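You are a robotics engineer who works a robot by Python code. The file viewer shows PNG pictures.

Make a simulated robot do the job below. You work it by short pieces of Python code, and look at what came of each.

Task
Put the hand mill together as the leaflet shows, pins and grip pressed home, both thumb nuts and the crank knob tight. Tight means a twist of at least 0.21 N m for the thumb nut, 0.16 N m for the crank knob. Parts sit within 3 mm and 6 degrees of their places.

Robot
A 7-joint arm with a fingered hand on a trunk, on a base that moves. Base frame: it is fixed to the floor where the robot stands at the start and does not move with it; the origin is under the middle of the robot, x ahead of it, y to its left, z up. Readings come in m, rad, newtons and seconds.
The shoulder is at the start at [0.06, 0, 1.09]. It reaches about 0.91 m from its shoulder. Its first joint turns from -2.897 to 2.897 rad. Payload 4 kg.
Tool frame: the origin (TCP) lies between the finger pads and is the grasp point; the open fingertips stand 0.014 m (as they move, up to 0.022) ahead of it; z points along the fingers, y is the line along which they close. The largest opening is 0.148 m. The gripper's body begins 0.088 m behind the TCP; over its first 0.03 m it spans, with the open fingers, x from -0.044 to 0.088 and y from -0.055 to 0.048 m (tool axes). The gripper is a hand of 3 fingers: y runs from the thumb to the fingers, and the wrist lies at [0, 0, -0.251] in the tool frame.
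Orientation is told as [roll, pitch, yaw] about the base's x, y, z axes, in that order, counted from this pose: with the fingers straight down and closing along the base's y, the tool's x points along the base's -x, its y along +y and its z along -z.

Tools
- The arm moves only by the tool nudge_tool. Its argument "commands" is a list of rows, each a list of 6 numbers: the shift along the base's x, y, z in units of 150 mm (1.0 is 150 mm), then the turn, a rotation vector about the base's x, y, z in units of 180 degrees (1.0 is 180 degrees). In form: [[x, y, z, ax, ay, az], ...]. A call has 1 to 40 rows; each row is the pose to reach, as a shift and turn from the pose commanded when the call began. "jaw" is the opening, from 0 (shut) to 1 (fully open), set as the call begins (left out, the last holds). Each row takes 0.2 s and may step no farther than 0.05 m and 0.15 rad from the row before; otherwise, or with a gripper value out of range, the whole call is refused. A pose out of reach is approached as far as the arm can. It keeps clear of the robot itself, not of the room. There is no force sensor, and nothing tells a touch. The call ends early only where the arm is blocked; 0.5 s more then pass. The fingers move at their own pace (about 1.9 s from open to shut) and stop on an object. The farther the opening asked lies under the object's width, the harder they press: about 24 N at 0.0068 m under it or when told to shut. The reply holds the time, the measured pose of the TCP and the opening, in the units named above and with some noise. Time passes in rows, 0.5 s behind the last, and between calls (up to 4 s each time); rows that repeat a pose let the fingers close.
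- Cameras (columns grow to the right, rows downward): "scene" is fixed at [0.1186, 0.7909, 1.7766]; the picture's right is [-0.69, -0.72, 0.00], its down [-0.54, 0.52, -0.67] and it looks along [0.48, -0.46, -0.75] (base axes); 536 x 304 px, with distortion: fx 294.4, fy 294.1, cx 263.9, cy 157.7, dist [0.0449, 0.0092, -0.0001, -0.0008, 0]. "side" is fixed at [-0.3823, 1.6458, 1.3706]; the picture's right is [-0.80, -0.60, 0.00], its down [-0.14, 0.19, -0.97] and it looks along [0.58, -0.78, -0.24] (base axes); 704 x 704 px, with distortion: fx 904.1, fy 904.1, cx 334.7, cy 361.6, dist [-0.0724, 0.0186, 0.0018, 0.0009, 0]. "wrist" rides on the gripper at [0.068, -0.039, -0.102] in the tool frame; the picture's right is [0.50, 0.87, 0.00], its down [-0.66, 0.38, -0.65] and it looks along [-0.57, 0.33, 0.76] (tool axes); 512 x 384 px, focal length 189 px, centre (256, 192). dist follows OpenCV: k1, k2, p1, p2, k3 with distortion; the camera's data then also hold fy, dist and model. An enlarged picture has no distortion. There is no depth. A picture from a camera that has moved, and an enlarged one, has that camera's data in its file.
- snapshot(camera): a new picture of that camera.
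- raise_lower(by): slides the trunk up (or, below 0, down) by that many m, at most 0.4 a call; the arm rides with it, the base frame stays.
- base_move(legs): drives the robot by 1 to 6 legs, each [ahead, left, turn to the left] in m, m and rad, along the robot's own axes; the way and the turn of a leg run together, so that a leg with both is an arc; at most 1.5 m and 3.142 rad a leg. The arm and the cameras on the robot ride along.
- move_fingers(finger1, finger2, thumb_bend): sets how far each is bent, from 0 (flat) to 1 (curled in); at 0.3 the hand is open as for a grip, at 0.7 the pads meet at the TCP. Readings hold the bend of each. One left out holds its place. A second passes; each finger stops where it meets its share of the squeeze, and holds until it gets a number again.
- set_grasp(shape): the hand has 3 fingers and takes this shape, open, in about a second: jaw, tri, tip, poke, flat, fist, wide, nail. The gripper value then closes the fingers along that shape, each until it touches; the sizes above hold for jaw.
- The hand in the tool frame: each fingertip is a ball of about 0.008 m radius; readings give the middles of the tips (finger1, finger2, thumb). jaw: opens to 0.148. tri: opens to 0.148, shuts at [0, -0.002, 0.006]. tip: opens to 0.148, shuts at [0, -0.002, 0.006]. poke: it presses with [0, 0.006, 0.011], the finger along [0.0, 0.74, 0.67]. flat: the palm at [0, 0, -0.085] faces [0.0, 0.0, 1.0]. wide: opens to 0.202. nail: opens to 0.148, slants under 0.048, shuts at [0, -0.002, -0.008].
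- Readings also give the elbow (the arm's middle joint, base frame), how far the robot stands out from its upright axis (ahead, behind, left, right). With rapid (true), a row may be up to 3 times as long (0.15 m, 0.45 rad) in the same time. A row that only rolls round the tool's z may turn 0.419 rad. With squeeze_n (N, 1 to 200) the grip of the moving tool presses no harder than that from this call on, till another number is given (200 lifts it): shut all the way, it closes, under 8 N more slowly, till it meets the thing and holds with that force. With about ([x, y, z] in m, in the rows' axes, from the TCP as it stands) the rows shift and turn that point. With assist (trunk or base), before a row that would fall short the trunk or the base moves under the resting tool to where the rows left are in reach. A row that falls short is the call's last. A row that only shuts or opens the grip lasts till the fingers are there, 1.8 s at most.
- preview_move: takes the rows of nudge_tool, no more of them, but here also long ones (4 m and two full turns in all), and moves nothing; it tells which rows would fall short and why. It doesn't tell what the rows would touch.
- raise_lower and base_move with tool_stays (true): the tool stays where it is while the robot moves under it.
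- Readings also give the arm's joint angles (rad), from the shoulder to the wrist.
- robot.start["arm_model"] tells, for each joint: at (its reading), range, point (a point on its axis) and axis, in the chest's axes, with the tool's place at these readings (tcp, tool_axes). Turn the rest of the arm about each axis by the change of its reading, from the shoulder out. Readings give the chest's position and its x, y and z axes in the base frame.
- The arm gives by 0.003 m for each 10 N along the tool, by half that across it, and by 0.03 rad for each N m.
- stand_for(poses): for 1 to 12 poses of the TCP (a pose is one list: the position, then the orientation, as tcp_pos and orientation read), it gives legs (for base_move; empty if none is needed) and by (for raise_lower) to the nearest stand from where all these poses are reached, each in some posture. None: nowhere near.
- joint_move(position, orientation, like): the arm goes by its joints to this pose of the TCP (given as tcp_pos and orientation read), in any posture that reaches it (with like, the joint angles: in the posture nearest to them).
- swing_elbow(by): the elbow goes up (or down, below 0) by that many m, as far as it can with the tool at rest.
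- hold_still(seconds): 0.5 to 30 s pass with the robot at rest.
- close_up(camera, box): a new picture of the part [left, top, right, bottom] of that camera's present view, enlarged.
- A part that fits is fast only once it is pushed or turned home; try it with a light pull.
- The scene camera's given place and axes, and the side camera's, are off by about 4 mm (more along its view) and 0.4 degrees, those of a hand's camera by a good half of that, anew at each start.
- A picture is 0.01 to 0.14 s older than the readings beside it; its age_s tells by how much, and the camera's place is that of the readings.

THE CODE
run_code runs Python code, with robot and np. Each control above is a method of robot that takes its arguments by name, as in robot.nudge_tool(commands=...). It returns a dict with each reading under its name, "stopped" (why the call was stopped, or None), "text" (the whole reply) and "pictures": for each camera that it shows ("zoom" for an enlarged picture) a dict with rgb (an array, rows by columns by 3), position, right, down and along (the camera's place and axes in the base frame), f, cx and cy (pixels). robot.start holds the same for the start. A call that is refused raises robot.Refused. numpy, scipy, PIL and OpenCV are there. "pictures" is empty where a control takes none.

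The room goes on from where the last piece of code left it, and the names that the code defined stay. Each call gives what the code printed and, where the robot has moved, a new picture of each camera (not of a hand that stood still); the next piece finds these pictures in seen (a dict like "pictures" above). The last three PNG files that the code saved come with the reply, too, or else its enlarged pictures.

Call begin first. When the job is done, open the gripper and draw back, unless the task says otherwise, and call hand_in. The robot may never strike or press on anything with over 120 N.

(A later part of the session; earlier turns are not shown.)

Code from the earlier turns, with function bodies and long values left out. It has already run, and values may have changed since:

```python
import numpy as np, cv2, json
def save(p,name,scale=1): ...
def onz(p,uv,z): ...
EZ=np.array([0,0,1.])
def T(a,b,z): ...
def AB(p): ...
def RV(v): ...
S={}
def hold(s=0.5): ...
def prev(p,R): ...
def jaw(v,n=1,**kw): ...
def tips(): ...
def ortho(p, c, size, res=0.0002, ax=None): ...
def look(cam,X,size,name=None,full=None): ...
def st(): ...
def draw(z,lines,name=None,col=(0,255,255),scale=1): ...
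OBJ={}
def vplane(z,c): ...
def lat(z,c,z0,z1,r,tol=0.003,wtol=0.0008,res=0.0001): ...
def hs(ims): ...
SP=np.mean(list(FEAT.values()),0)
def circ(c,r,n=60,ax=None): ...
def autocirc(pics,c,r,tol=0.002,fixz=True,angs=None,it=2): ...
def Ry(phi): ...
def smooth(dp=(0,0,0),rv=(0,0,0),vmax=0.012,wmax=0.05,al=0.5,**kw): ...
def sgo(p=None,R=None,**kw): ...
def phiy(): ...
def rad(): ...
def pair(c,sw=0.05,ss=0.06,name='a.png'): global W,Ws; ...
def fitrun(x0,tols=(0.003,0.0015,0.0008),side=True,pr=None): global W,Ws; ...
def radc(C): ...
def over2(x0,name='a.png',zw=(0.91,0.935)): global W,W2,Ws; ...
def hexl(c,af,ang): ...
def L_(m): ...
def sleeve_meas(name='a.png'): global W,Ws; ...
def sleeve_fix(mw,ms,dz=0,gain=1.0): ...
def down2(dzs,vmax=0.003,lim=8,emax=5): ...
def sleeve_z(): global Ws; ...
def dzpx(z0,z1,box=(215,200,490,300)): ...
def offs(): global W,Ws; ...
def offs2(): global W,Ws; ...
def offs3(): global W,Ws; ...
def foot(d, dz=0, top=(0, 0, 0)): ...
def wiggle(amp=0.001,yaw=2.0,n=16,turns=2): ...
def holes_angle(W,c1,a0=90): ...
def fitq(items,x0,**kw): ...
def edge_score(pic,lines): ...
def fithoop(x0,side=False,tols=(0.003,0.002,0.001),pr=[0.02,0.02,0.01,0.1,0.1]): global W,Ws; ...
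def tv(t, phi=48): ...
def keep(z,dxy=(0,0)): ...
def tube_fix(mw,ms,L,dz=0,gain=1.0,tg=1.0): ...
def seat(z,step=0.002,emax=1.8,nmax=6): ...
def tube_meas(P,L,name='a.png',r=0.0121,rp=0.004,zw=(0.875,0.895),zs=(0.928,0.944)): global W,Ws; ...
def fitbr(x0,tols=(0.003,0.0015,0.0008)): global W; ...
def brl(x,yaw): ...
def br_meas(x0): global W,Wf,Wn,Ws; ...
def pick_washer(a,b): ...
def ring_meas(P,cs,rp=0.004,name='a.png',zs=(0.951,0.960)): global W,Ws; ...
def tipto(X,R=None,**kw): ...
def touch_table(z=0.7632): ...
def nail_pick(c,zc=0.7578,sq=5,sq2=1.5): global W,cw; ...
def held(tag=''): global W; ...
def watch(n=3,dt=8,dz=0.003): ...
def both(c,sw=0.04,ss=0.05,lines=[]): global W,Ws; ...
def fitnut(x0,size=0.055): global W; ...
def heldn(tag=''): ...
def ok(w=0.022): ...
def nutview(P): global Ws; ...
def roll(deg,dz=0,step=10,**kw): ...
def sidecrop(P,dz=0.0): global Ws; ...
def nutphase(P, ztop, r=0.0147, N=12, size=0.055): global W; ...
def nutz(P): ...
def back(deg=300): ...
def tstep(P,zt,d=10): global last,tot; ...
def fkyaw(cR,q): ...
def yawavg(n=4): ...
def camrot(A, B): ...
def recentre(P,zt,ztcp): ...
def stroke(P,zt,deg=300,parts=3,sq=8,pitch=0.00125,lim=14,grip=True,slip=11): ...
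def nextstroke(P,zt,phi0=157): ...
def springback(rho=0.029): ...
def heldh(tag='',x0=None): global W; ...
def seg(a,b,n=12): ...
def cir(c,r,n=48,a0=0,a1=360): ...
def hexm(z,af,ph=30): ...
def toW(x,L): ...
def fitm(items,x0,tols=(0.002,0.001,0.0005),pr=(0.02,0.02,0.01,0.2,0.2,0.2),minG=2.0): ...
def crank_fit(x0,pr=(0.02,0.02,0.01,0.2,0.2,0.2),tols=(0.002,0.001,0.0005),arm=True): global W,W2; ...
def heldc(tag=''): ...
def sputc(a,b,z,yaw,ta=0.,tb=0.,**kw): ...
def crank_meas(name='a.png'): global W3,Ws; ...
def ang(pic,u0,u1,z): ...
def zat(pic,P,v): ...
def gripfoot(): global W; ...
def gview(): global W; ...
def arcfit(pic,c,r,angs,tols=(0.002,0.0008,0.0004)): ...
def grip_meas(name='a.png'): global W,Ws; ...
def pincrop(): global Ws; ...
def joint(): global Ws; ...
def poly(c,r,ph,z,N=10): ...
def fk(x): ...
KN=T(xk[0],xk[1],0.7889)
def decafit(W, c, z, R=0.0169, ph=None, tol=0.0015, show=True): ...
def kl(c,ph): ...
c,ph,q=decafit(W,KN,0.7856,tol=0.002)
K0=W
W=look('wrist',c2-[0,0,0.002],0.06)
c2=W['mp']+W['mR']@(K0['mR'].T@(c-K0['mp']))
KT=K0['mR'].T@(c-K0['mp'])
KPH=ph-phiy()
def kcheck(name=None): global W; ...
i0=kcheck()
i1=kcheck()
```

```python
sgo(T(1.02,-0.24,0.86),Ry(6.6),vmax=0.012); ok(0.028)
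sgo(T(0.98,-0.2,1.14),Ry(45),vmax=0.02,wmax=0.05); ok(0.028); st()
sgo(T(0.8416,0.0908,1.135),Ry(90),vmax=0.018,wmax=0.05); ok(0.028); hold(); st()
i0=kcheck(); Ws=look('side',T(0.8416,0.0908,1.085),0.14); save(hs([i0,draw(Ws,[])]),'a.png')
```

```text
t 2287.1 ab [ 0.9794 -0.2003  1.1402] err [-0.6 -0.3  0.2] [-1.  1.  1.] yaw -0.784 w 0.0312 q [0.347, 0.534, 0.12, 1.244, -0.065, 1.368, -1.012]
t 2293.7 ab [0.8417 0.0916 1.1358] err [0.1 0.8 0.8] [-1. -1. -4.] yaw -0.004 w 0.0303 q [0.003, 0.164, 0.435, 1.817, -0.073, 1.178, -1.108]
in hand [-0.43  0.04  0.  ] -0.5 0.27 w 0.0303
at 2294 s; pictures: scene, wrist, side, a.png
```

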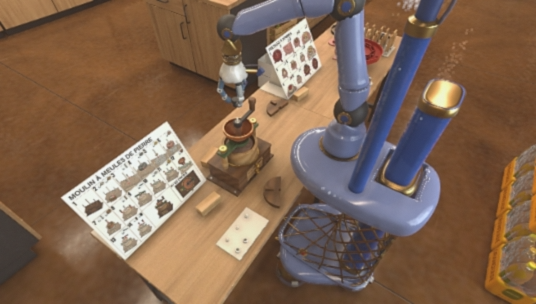

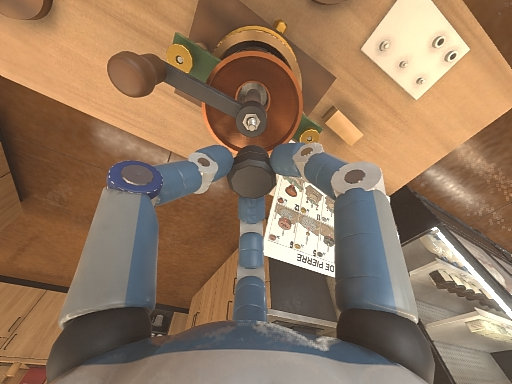

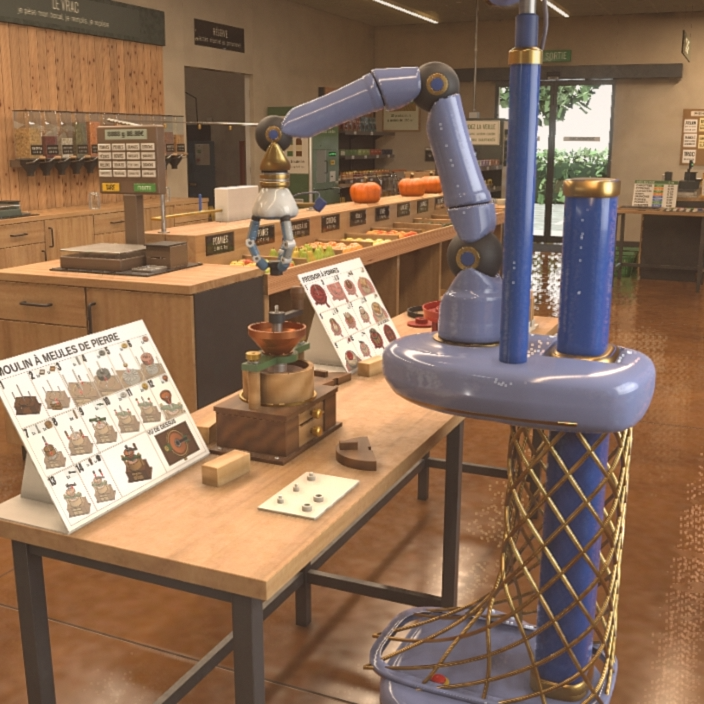

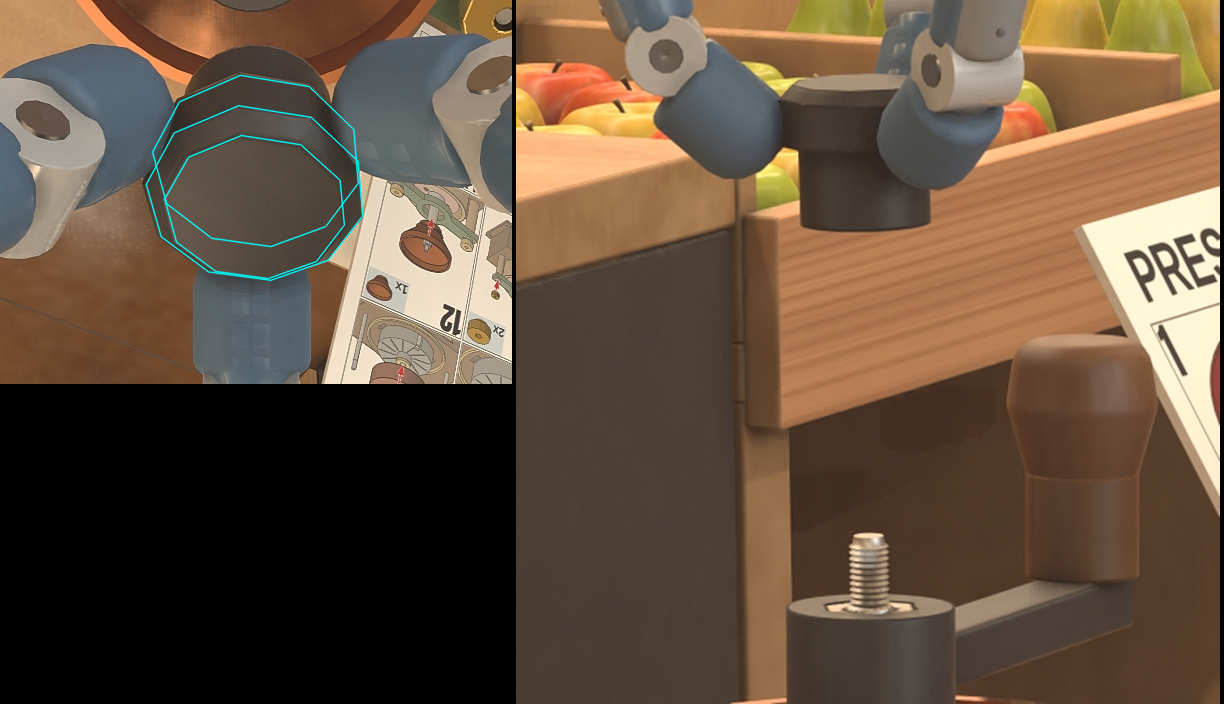

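```python
sgo(T(0.8416,0.0908,1.106),Ry(90),vmax=0.008); hold(); st()
c=S['mp']+S['mR']@OBJ['p']; HB=np.r_[SP[:2],1.0328]
W=look('wrist',np.r_[SP[:2],1.055],0.075); Ws=look('side',np.r_[SP[:2],1.065],0.09)
h_,rh,qh=autocirc([W],HB,0.017,tol=0.003); print('hub',AB(h_),rh,qh)
k_,qk=arcfit(W,W['mp']+W['mR']@OBJ['p'],0.0127,[(160,260)]); print('knob foot',AB(k_),qk,AB(W['mp']+W['mR']@OBJ['p']))
ps=lat(Ws,SP,1.036,1.044,0.0038,tol=0.003,wtol=0.0005); hb=lat(Ws,SP,1.02,1.028,0.017,tol=0.003,wtol=0.0006); ks=lat(Ws,c,c[2]+0.002,c[2]+0.007,0.013,tol=0.003,wtol=0.001)
for m in (ps,hb,ks): print(round(m['val']*1e3,2),round(m['r']*1e3,2))
save(hs([draw(W,[circ(h_,rh),circ(k_,0.0127),circ(np.r_[h_[:2],1.048],0.003)],scale=1.5),draw(Ws,L_(ps)+L_(hb)+L_(ks))]),'a.png')
```

```text
t 2295.7 ab [0.8421 0.0908 1.1055] err [ 0.5 -0.  -0.5] [-1. -0.  4.] yaw 0.004 w 0.0305 q [0.0, 0.194, 0.431, 1.876, -0.089, 1.091, -1.105]
hub [0.842  0.0899 1.0328] 0.016476813770051335 0.7252747252747253
knob foot [0.8417 0.0912 1.0795] 0.88 [0.842  0.0918 1.0795]
-783.41 3.75
-783.25 17.01
-783.02 12.91
at 2296 s; pictures: scene, wrist, side, a.png
```

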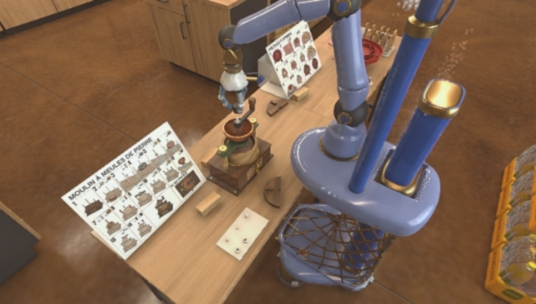

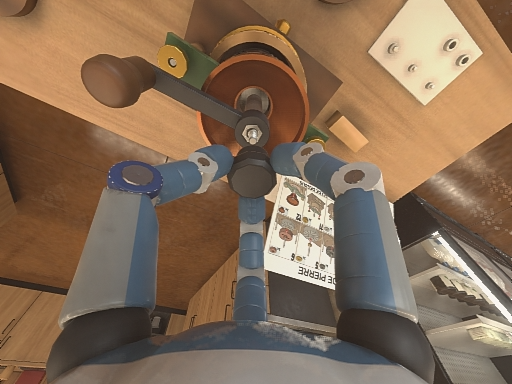

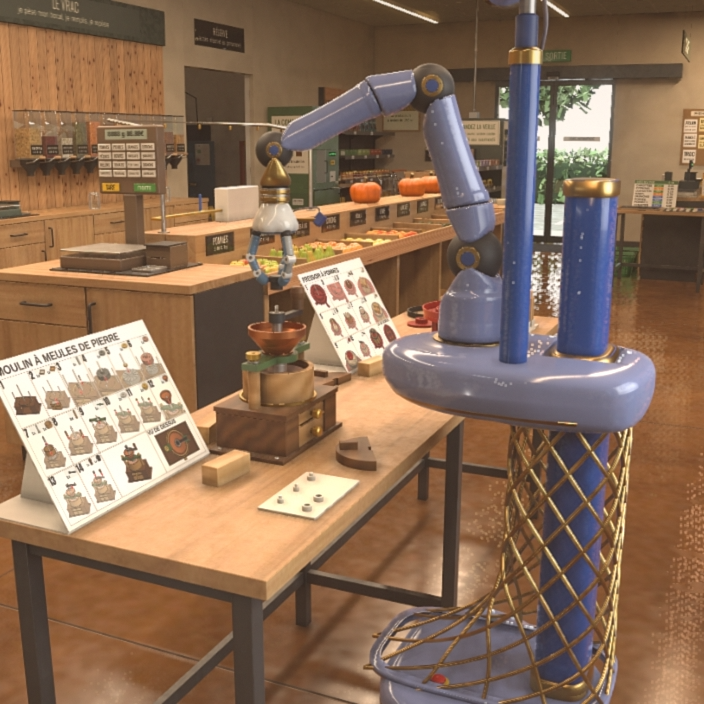

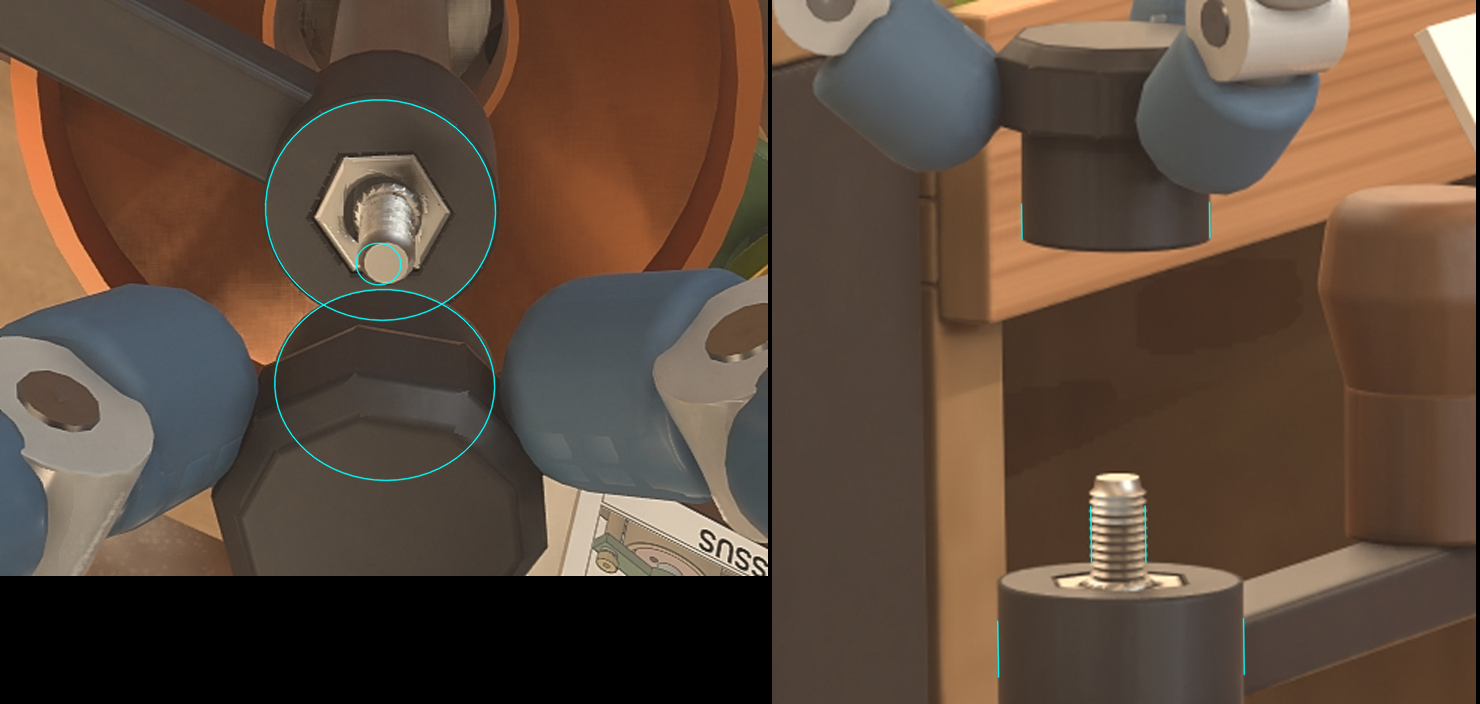

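```python
tp_=onz(W,(383/1.5,263/1.5),1.048); e=vplane(W,c)[0]; print('tip',AB(tp_),'e',AB(e),'tip-foot along e',(tp_-k_)@e*1e3,'hub-foot',(h_-k_)@e*1e3, 'side e',AB(ks['e']))
def knob_meas(name='a.png'):
    global W,Ws
    c=S['mp']+S['mR']@OBJ['p']; W=look('wrist',c-[0,0,0.012],0.055); Ws=look('side',c,0.07); c=W['mp']+W['mR']@OBJ['p']
    k_,qk=arcfit(W,c,0.013,[(165,255)]); e=vplane(W,c)[0]
    h_,qh=arcfit(W,np.r_[SP[:2],1.0328],0.017,[(130,170),(235,290)],(0.002,0.0008,0.0004))
    hb=lat(Ws,SP,1.02,1.028,0.017,tol=0.003,wtol=0.0006); ks=lat(Ws,c,c[2]+0.002,c[2]+0.006,0.013,tol=0.003,wtol=0.0005)
    Ls=L_(hb)+L_(ks); dsp=None
    if c[2]>1.040:
        ps=lat(Ws,SP,1.035,min(1.044,c[2]-0.003),0.0038,tol=0.003,wtol=0.0005); Ls+=L_(ps); dsp=(ps['c']+ps['off']*ps['e']-ks['c']-ks['off']*ks['e'])@ks['e']
    dw=(h_-k_)@e; ds=(hb['c']+hb['off']*hb['e']-ks['c']-ks['off']*ks['e'])@ks['e']
    d=np.r_[np.linalg.solve(np.array([ks['e'][:2],e[:2]]),[ds if dsp is None else dsp,dw]),0]
    print('need side hub',round(ds*1e3,2),'pin',None if dsp is None else round(dsp*1e3,2),'wrist',round(dw*1e3,2),'->',(AB(d)*1e3).round(2),'q',qk,qh,'foot z',c[2].round(4),S['err'].round(1),AB(h_),AB(k_))
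    save(hs([draw(W,[circ(k_,0.013),circ(h_,0.017)],scale=1.5),draw(Ws,Ls)]),name); return d
smooth(T(0,-0.0004,-0.025),vmax=0.006,al=0); hold(); st(); d=knob_meas()
```

```text
tip [0.8416 0.0904 1.048 ] e [ 0.4772 -0.8788  0.    ] tip-foot along e 0.635925827200883 hub-foot 1.325803267941966 side e [-0.8785 -0.4777  0.    ]
t 2297.9 ab [0.8414 0.0894 1.0804] err [-0.5 -1.  -0.4] [0. 1. 2.] yaw 0.005 w 0.0306 q [-0.009, 0.225, 0.428, 1.923, -0.108, 1.016, -1.089]
need side hub -0.47 pin -0.68 wrist 1.45 -> [ 1.29 -0.95  0.  ] q 0.91 0.79 foot z 1.0545 [-0.5 -1.  -0.4] [0.8424 0.0888 1.0328] [0.8413 0.0899 1.0545]
at 2298 s; pictures: scene, wrist, side, a.png
```

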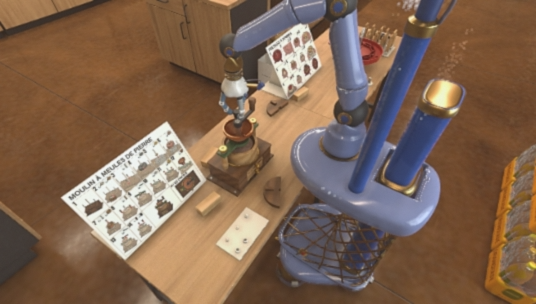

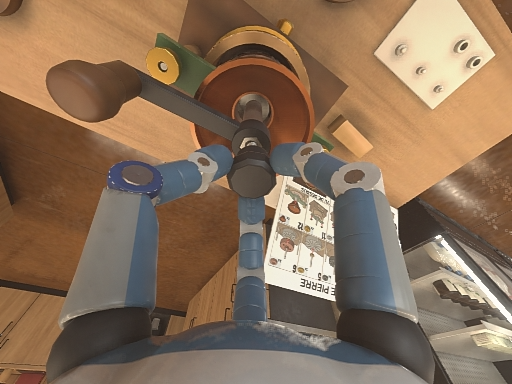

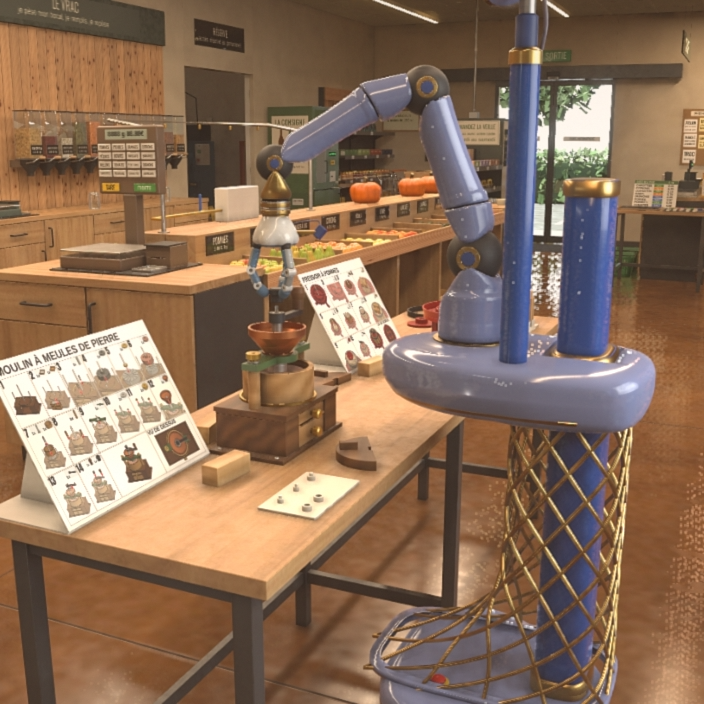

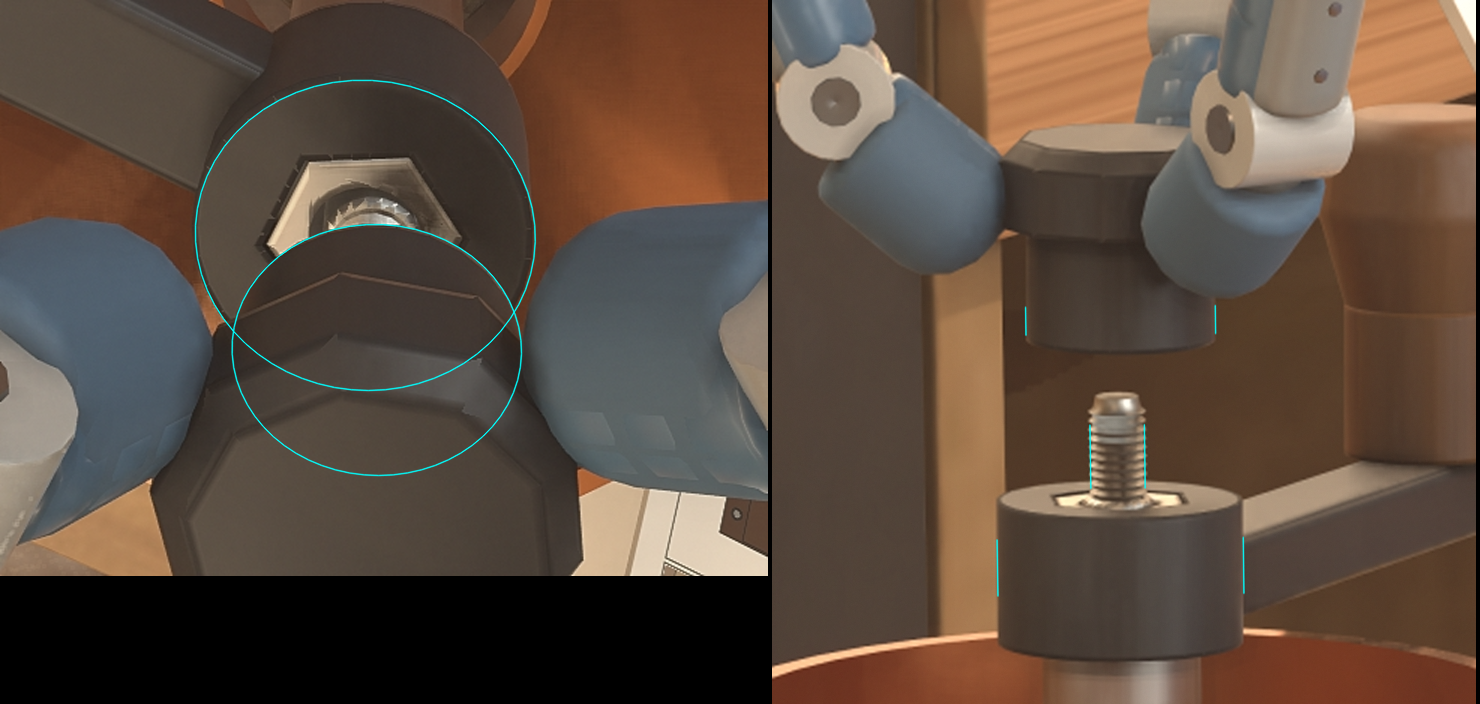

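```python
smooth(d*0.9+[0,0,-0.004],vmax=0.002,al=0); hold(); st(); d=knob_meas()
```

```text
t 2299.4 ab [0.8417 0.0907 1.0774] err [-1.3  1.2  0.6] [-0. -1.  3.] yaw 0.005 w 0.0306 q [-0.009, 0.23, 0.426, 1.927, -0.11, 1.007, -1.087]
need side hub -0.1 pin -0.24 wrist 1.28 -> [ 0.83 -1.01  0.  ] q 0.87 0.83 foot z 1.051 [-1.3  1.2  0.6] [0.8421 0.0903 1.0328] [0.8415 0.0914 1.051 ]
at 2299 s; pictures: scene, wrist, side, a.png
```

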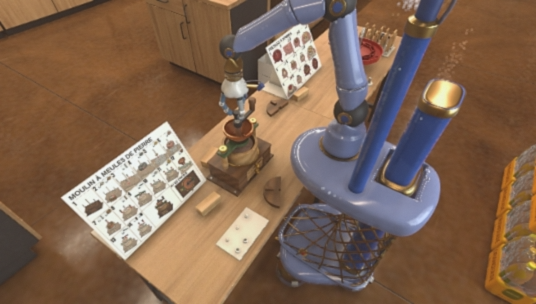

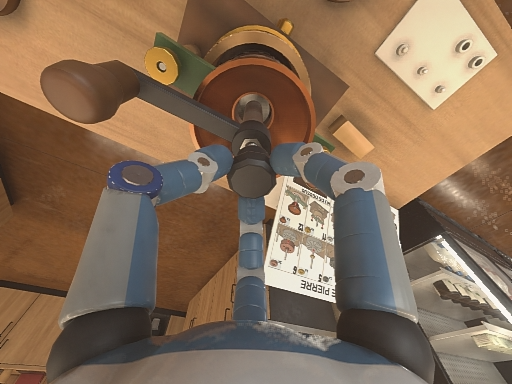

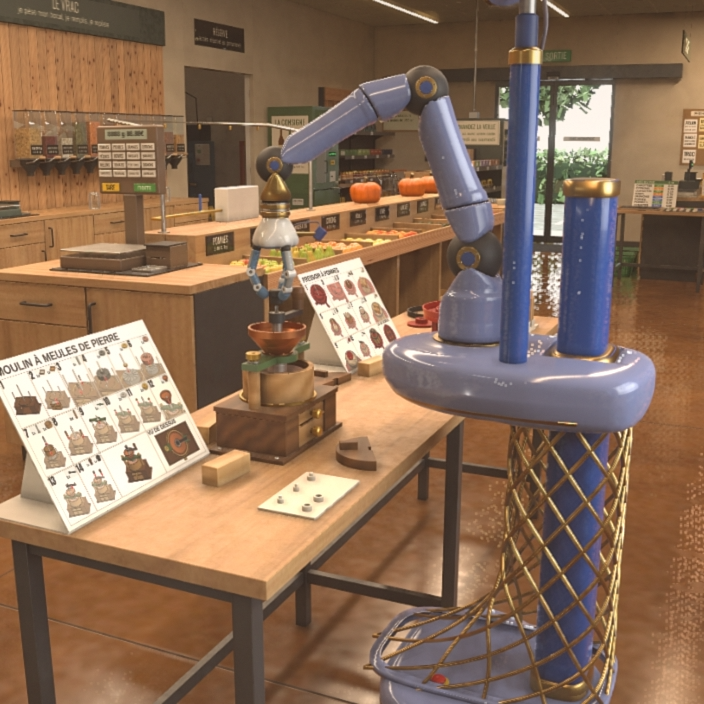

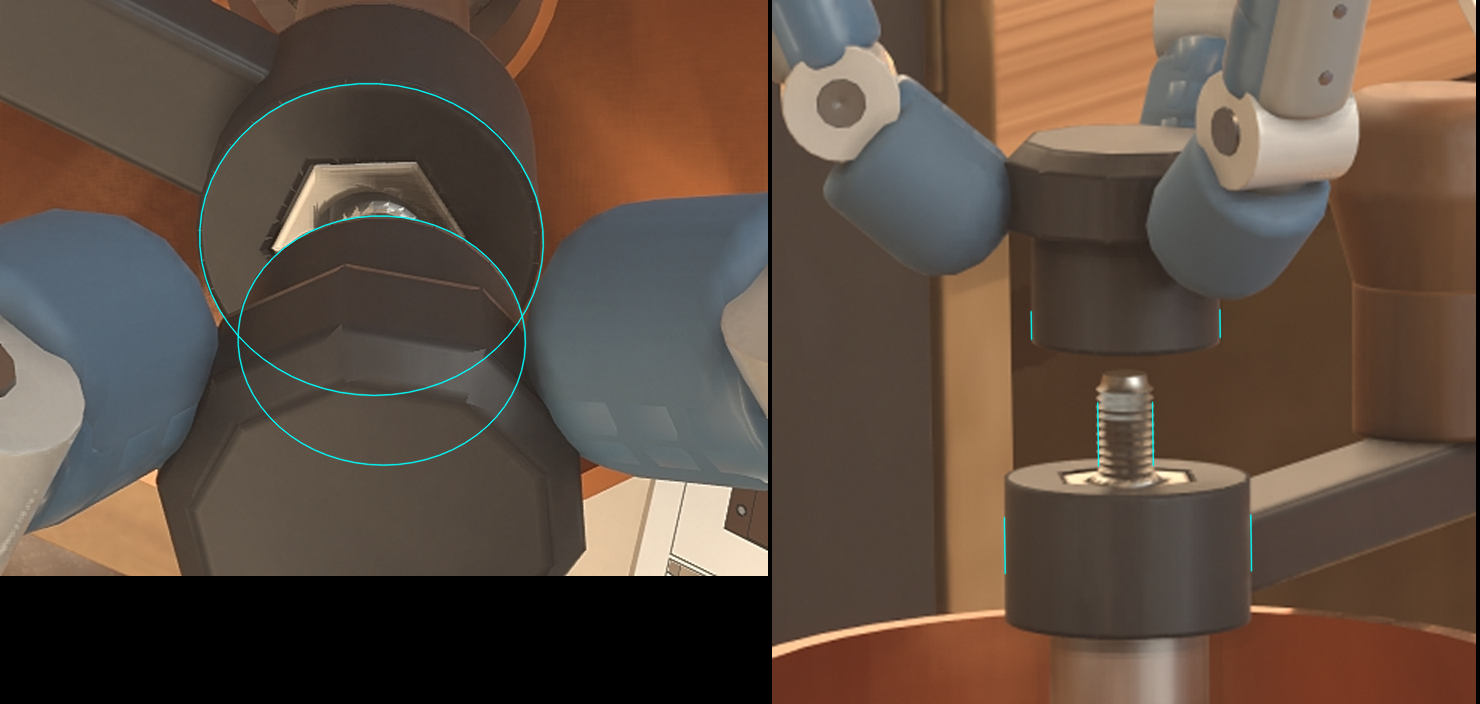

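```python
smooth(d*0.85,vmax=0.002,al=0); hold(); st(); d=knob_meas()
```

```text
t 2300.6 ab [0.8433 0.0896 1.0762] err [-0.4  0.9 -0.5] [ 1. -1.  1.] yaw 0.003 w 0.0306 q [-0.007, 0.232, 0.424, 1.925, -0.112, 1.005, -1.091]
need side hub 0.35 pin 0.16 wrist -0.67 -> [-0.46  0.51  0.  ] q 0.74 0.79 foot z 1.05 [-0.4  0.9 -0.5] [0.8422 0.0905 1.0328] [0.8431 0.0902 1.05  ]
at 2301 s; pictures: scene, wrist, side, a.png
```

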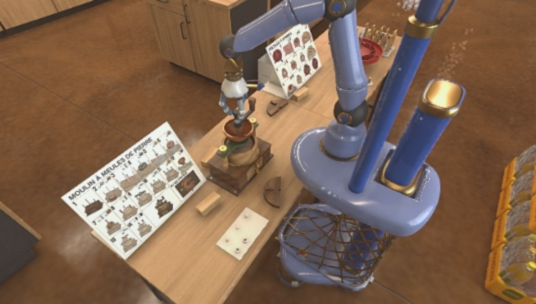

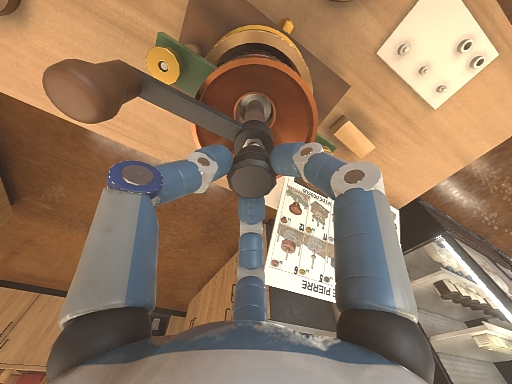

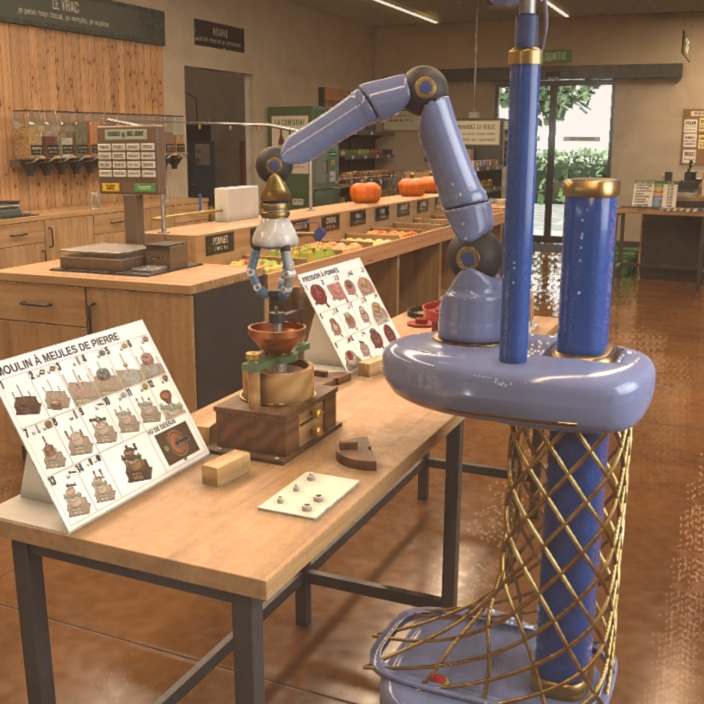

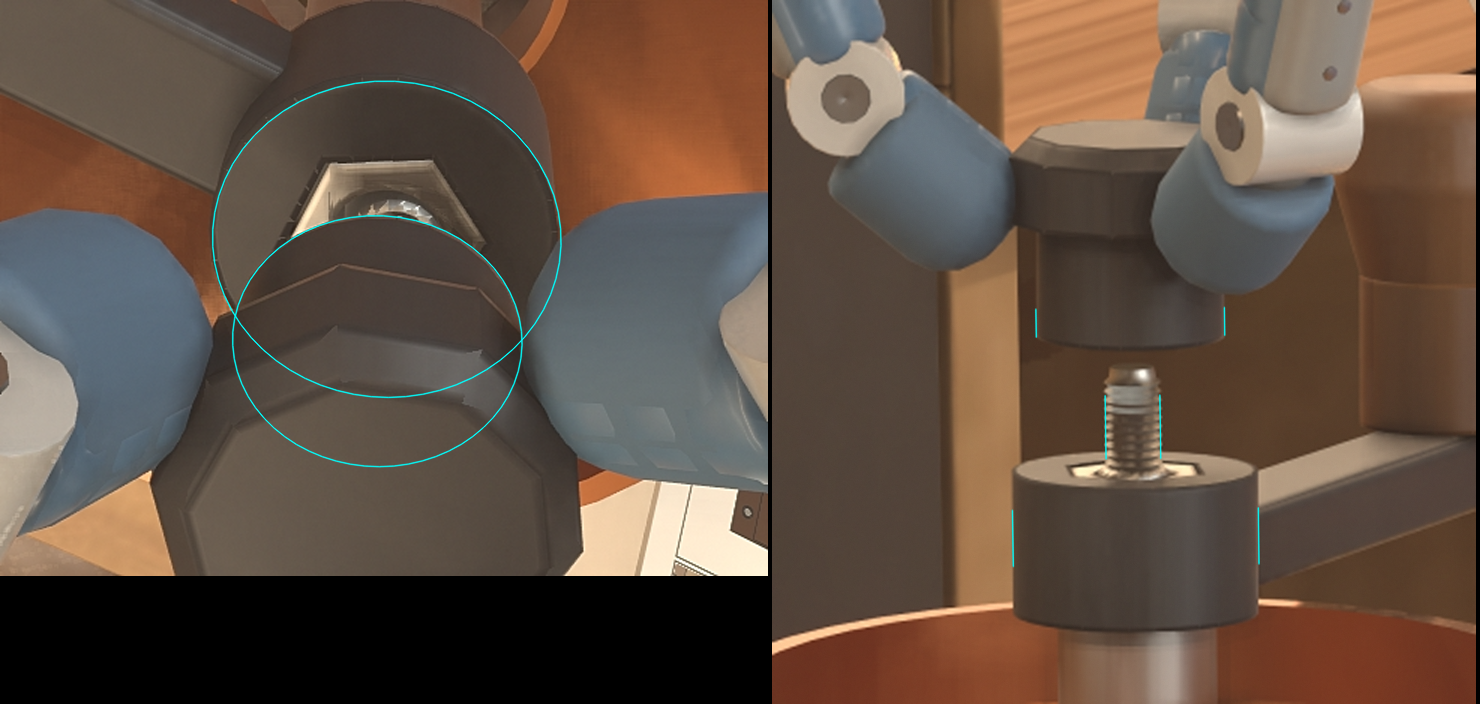

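```python
smooth(d*0.9+[0,0,-0.003],vmax=0.002,al=0); hold(); st(); d=knob_meas()
```

```text
t 2302.1 ab [0.8431 0.0892 1.0737] err [-0.2  0.1 -0. ] [-0. -0.  2.] yaw 0.005 w 0.0306 q [-0.009, 0.237, 0.424, 1.929, -0.113, 0.998, -1.087]
need side hub 0.66 pin 0.48 wrist -0.54 -> [-0.68  0.25  0.  ] q 0.74 0.88 foot z 1.0476 [-0.2  0.1 -0. ] [0.842  0.0898 1.0328] [0.843  0.0897 1.0476]
at 2302 s; pictures: scene, wrist, side, a.png
```

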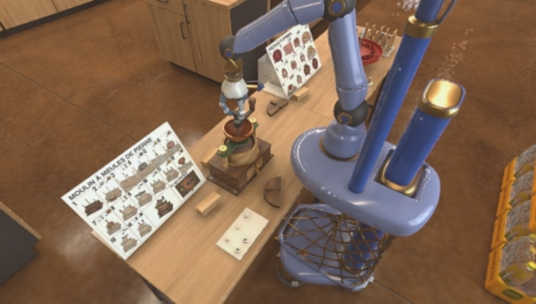

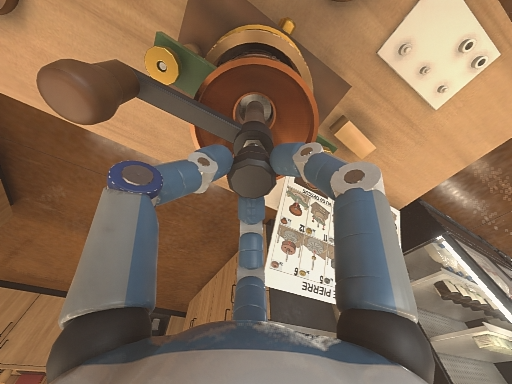

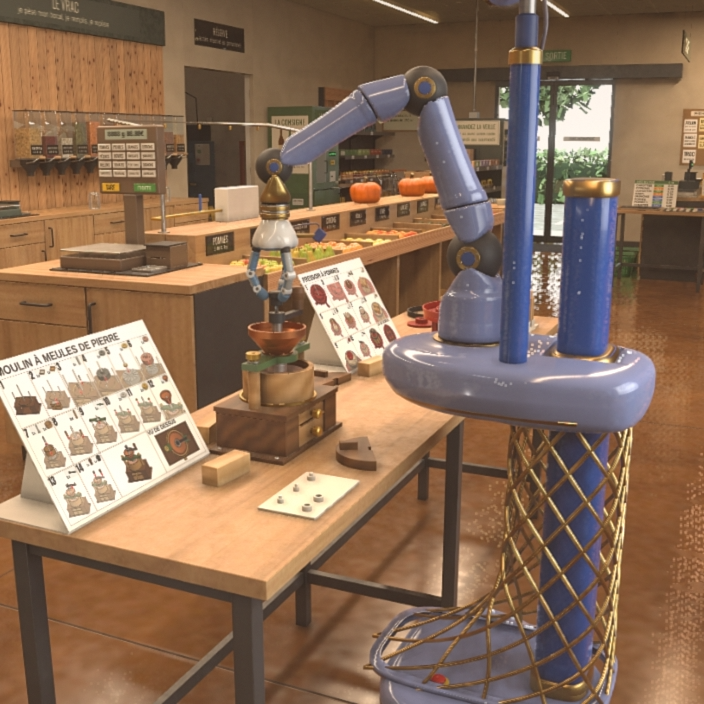

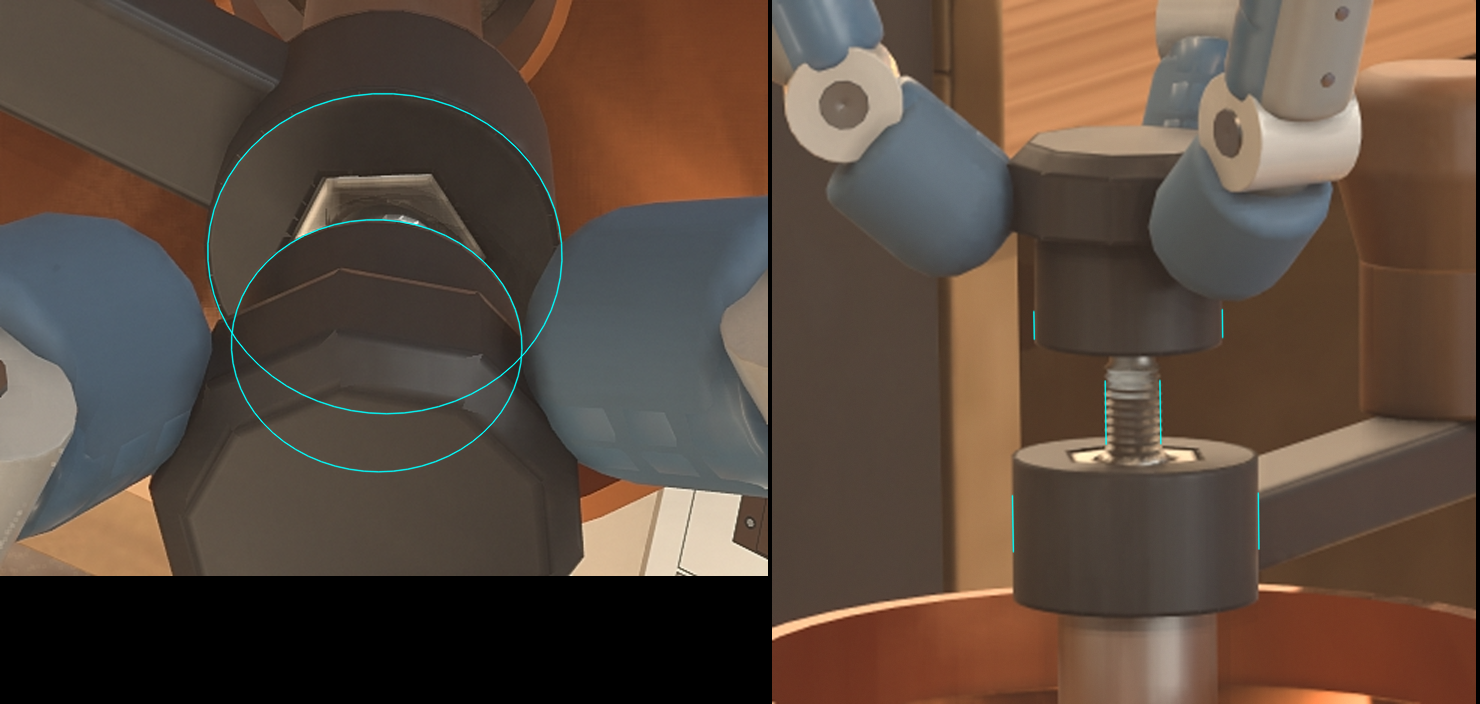

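```python
smooth(d*1.0,vmax=0.002,al=0); hold(); d=knob_meas('b.png')
if np.linalg.norm(d)<0.0008:
    smooth(d*0.5+[0,0,-0.003],vmax=0.001,al=0); hold(); st(); kcheck(); d=knob_meas()
```

```text
need side hub -0.21 pin -0.41 wrist -0.58 -> [0.09 0.71 0.  ] q 0.87 0.75 foot z 1.0463 [-0.2 -0.5 -1.3] [0.8419 0.0899 1.0328] [0.8424 0.0895 1.0463]
t 2305.1 ab [0.842  0.0899 1.0701] err [-0.7  0.1 -0.6] [-0.  2.  1.] yaw 0.003 w 0.0312 q [-0.01, 0.241, 0.424, 1.937, -0.117, 0.988, -1.084]
in hand [-0.26 -0.21  0.  ] 0.7 0.34 w 0.0312
need side hub 2.37 pin 2.23 wrist 0.27 -> [-1.83 -1.3   0.  ] q 0.78 0.83 foot z 1.0441 [-0.7  0.1 -0.6] [0.8419 0.0903 1.0328] [0.8417 0.0905 1.0441]
at 2305 s; pictures: scene, wrist, side, b.png, a.png
```

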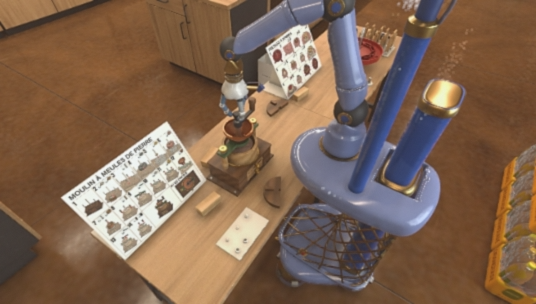

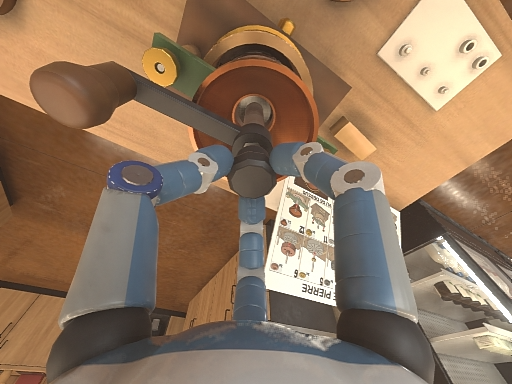

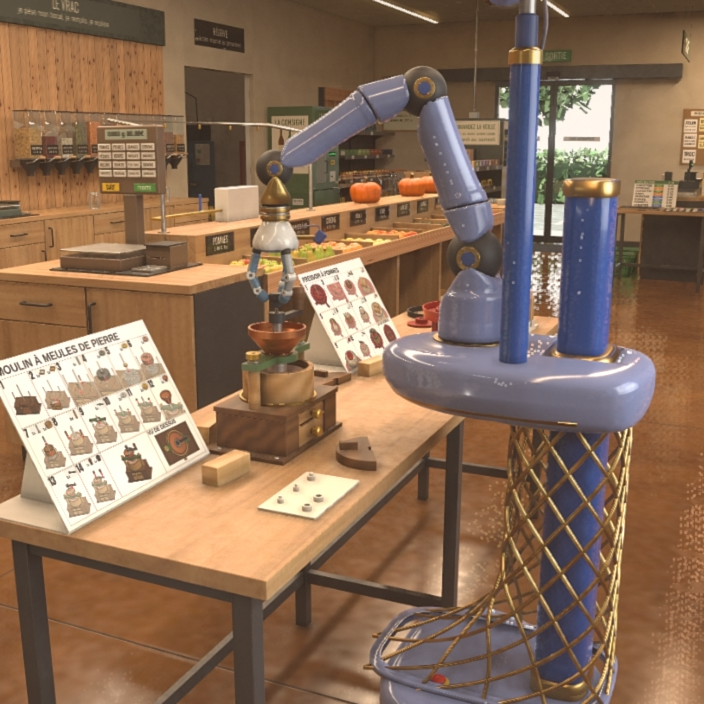

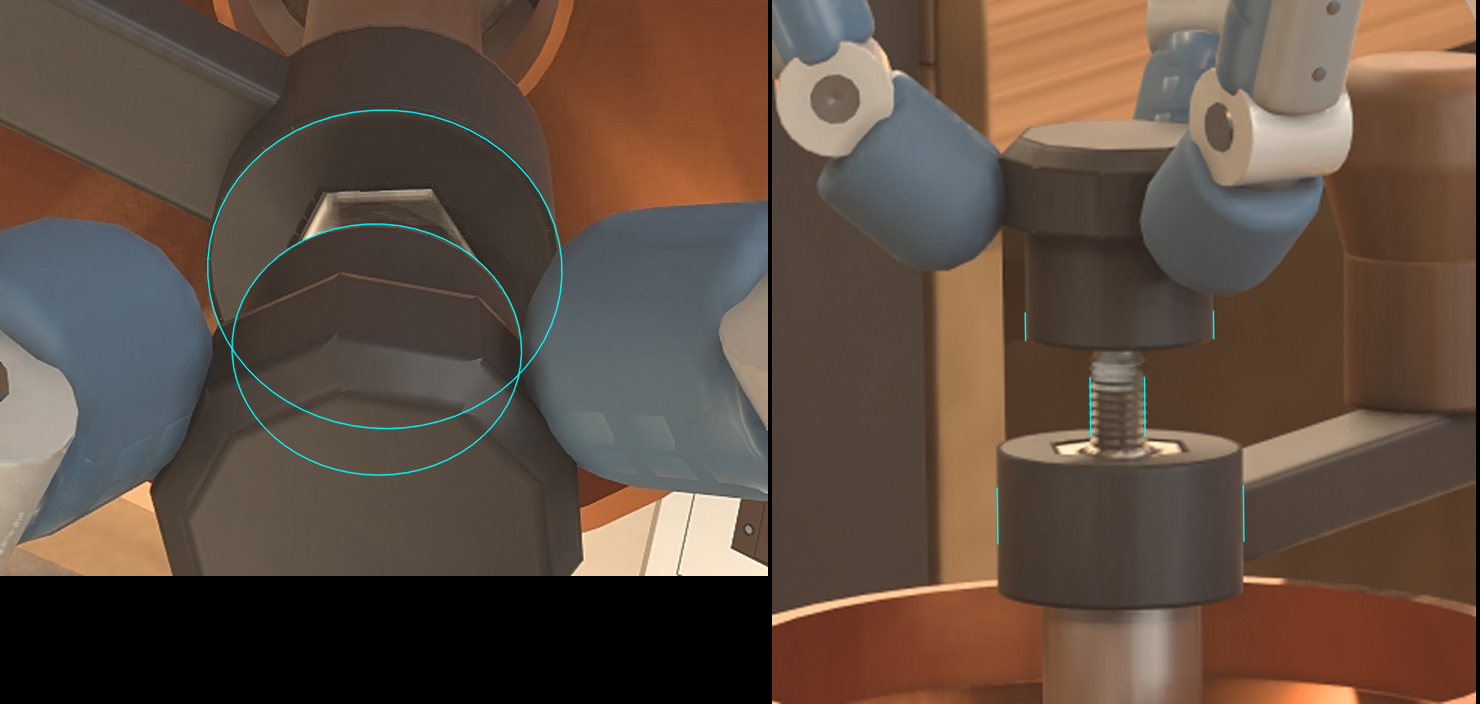

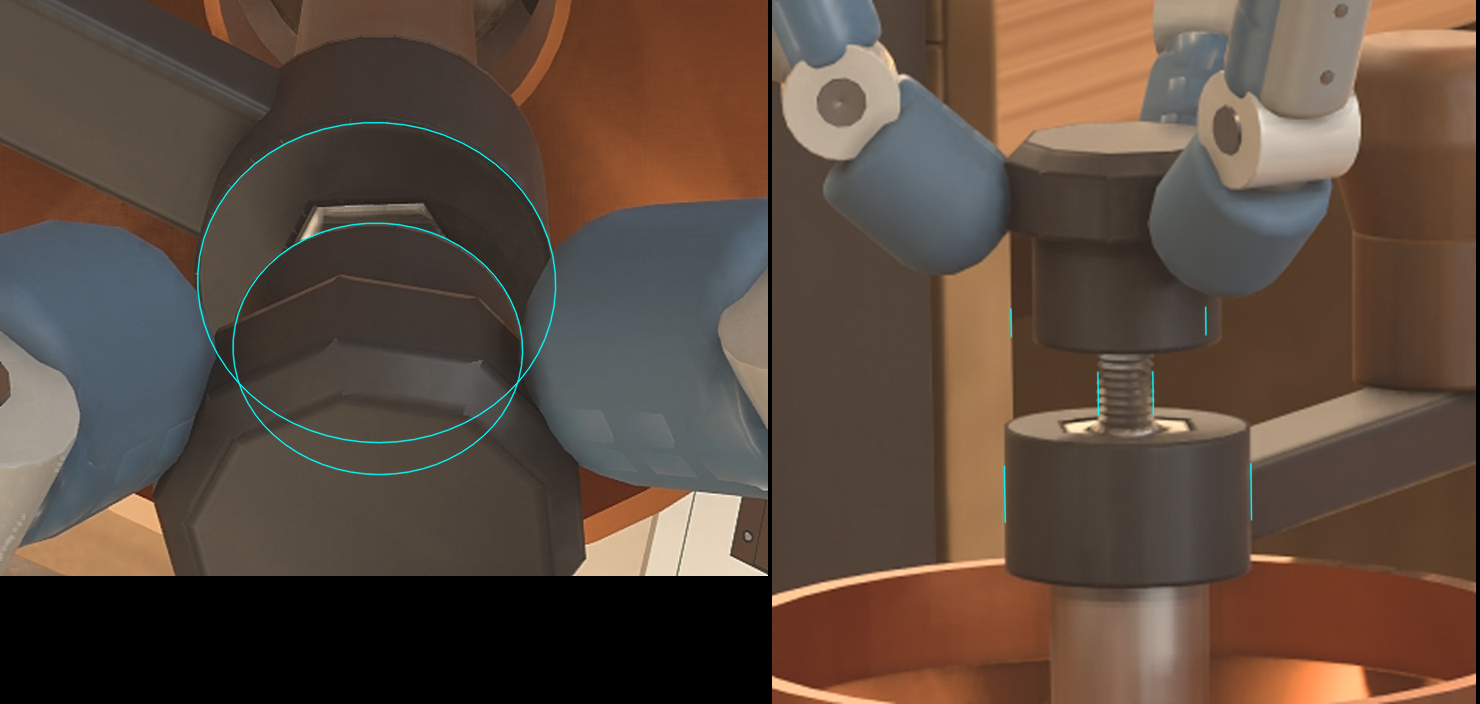

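```python
def kside(size=0.07):
    global Ws
    Ws=look('side',np.r_[SP[:2],1.045],size); im,X=ortho(Ws,np.r_[SP[:2],1.045],(0.05,0.07),0.0001,(vplane(Ws,SP)[0],-EZ)); return np.asarray(im).astype(np.uint8)
ims=[kside()]
for k in range(3):
    smooth([0,0,-0.0015],vmax=0.001,al=0); hold(); print(S['mp'][2].round(4),S['err'].round(1),S['erot'].round(0),S['grip_width']); kcheck(); ims.append(kside())
save(hs([i[:,70:430] for i in ims]),'a.png')
```

```text
1.0699 [-0.6  0.3  0.7] [-0.  0.  1.] 0.0312
in hand [-0.75 -0.23 -0.  ] -1.1 0.34 w 0.0312
1.0683 [-0.7  0.8  0.5] [ 0. -0.  3.] 0.0311
in hand [-0.48 -0.18  0.  ] -0.1 0.35 w 0.0311
1.0669 [-1.  -0.2  0.6] [ 0. -0.  2.] 0.0311
in hand [-0.5  -0.17  0.  ] 0.6 0.34 w 0.0311
at 2309 s; pictures: scene, wrist, side, a.png
```

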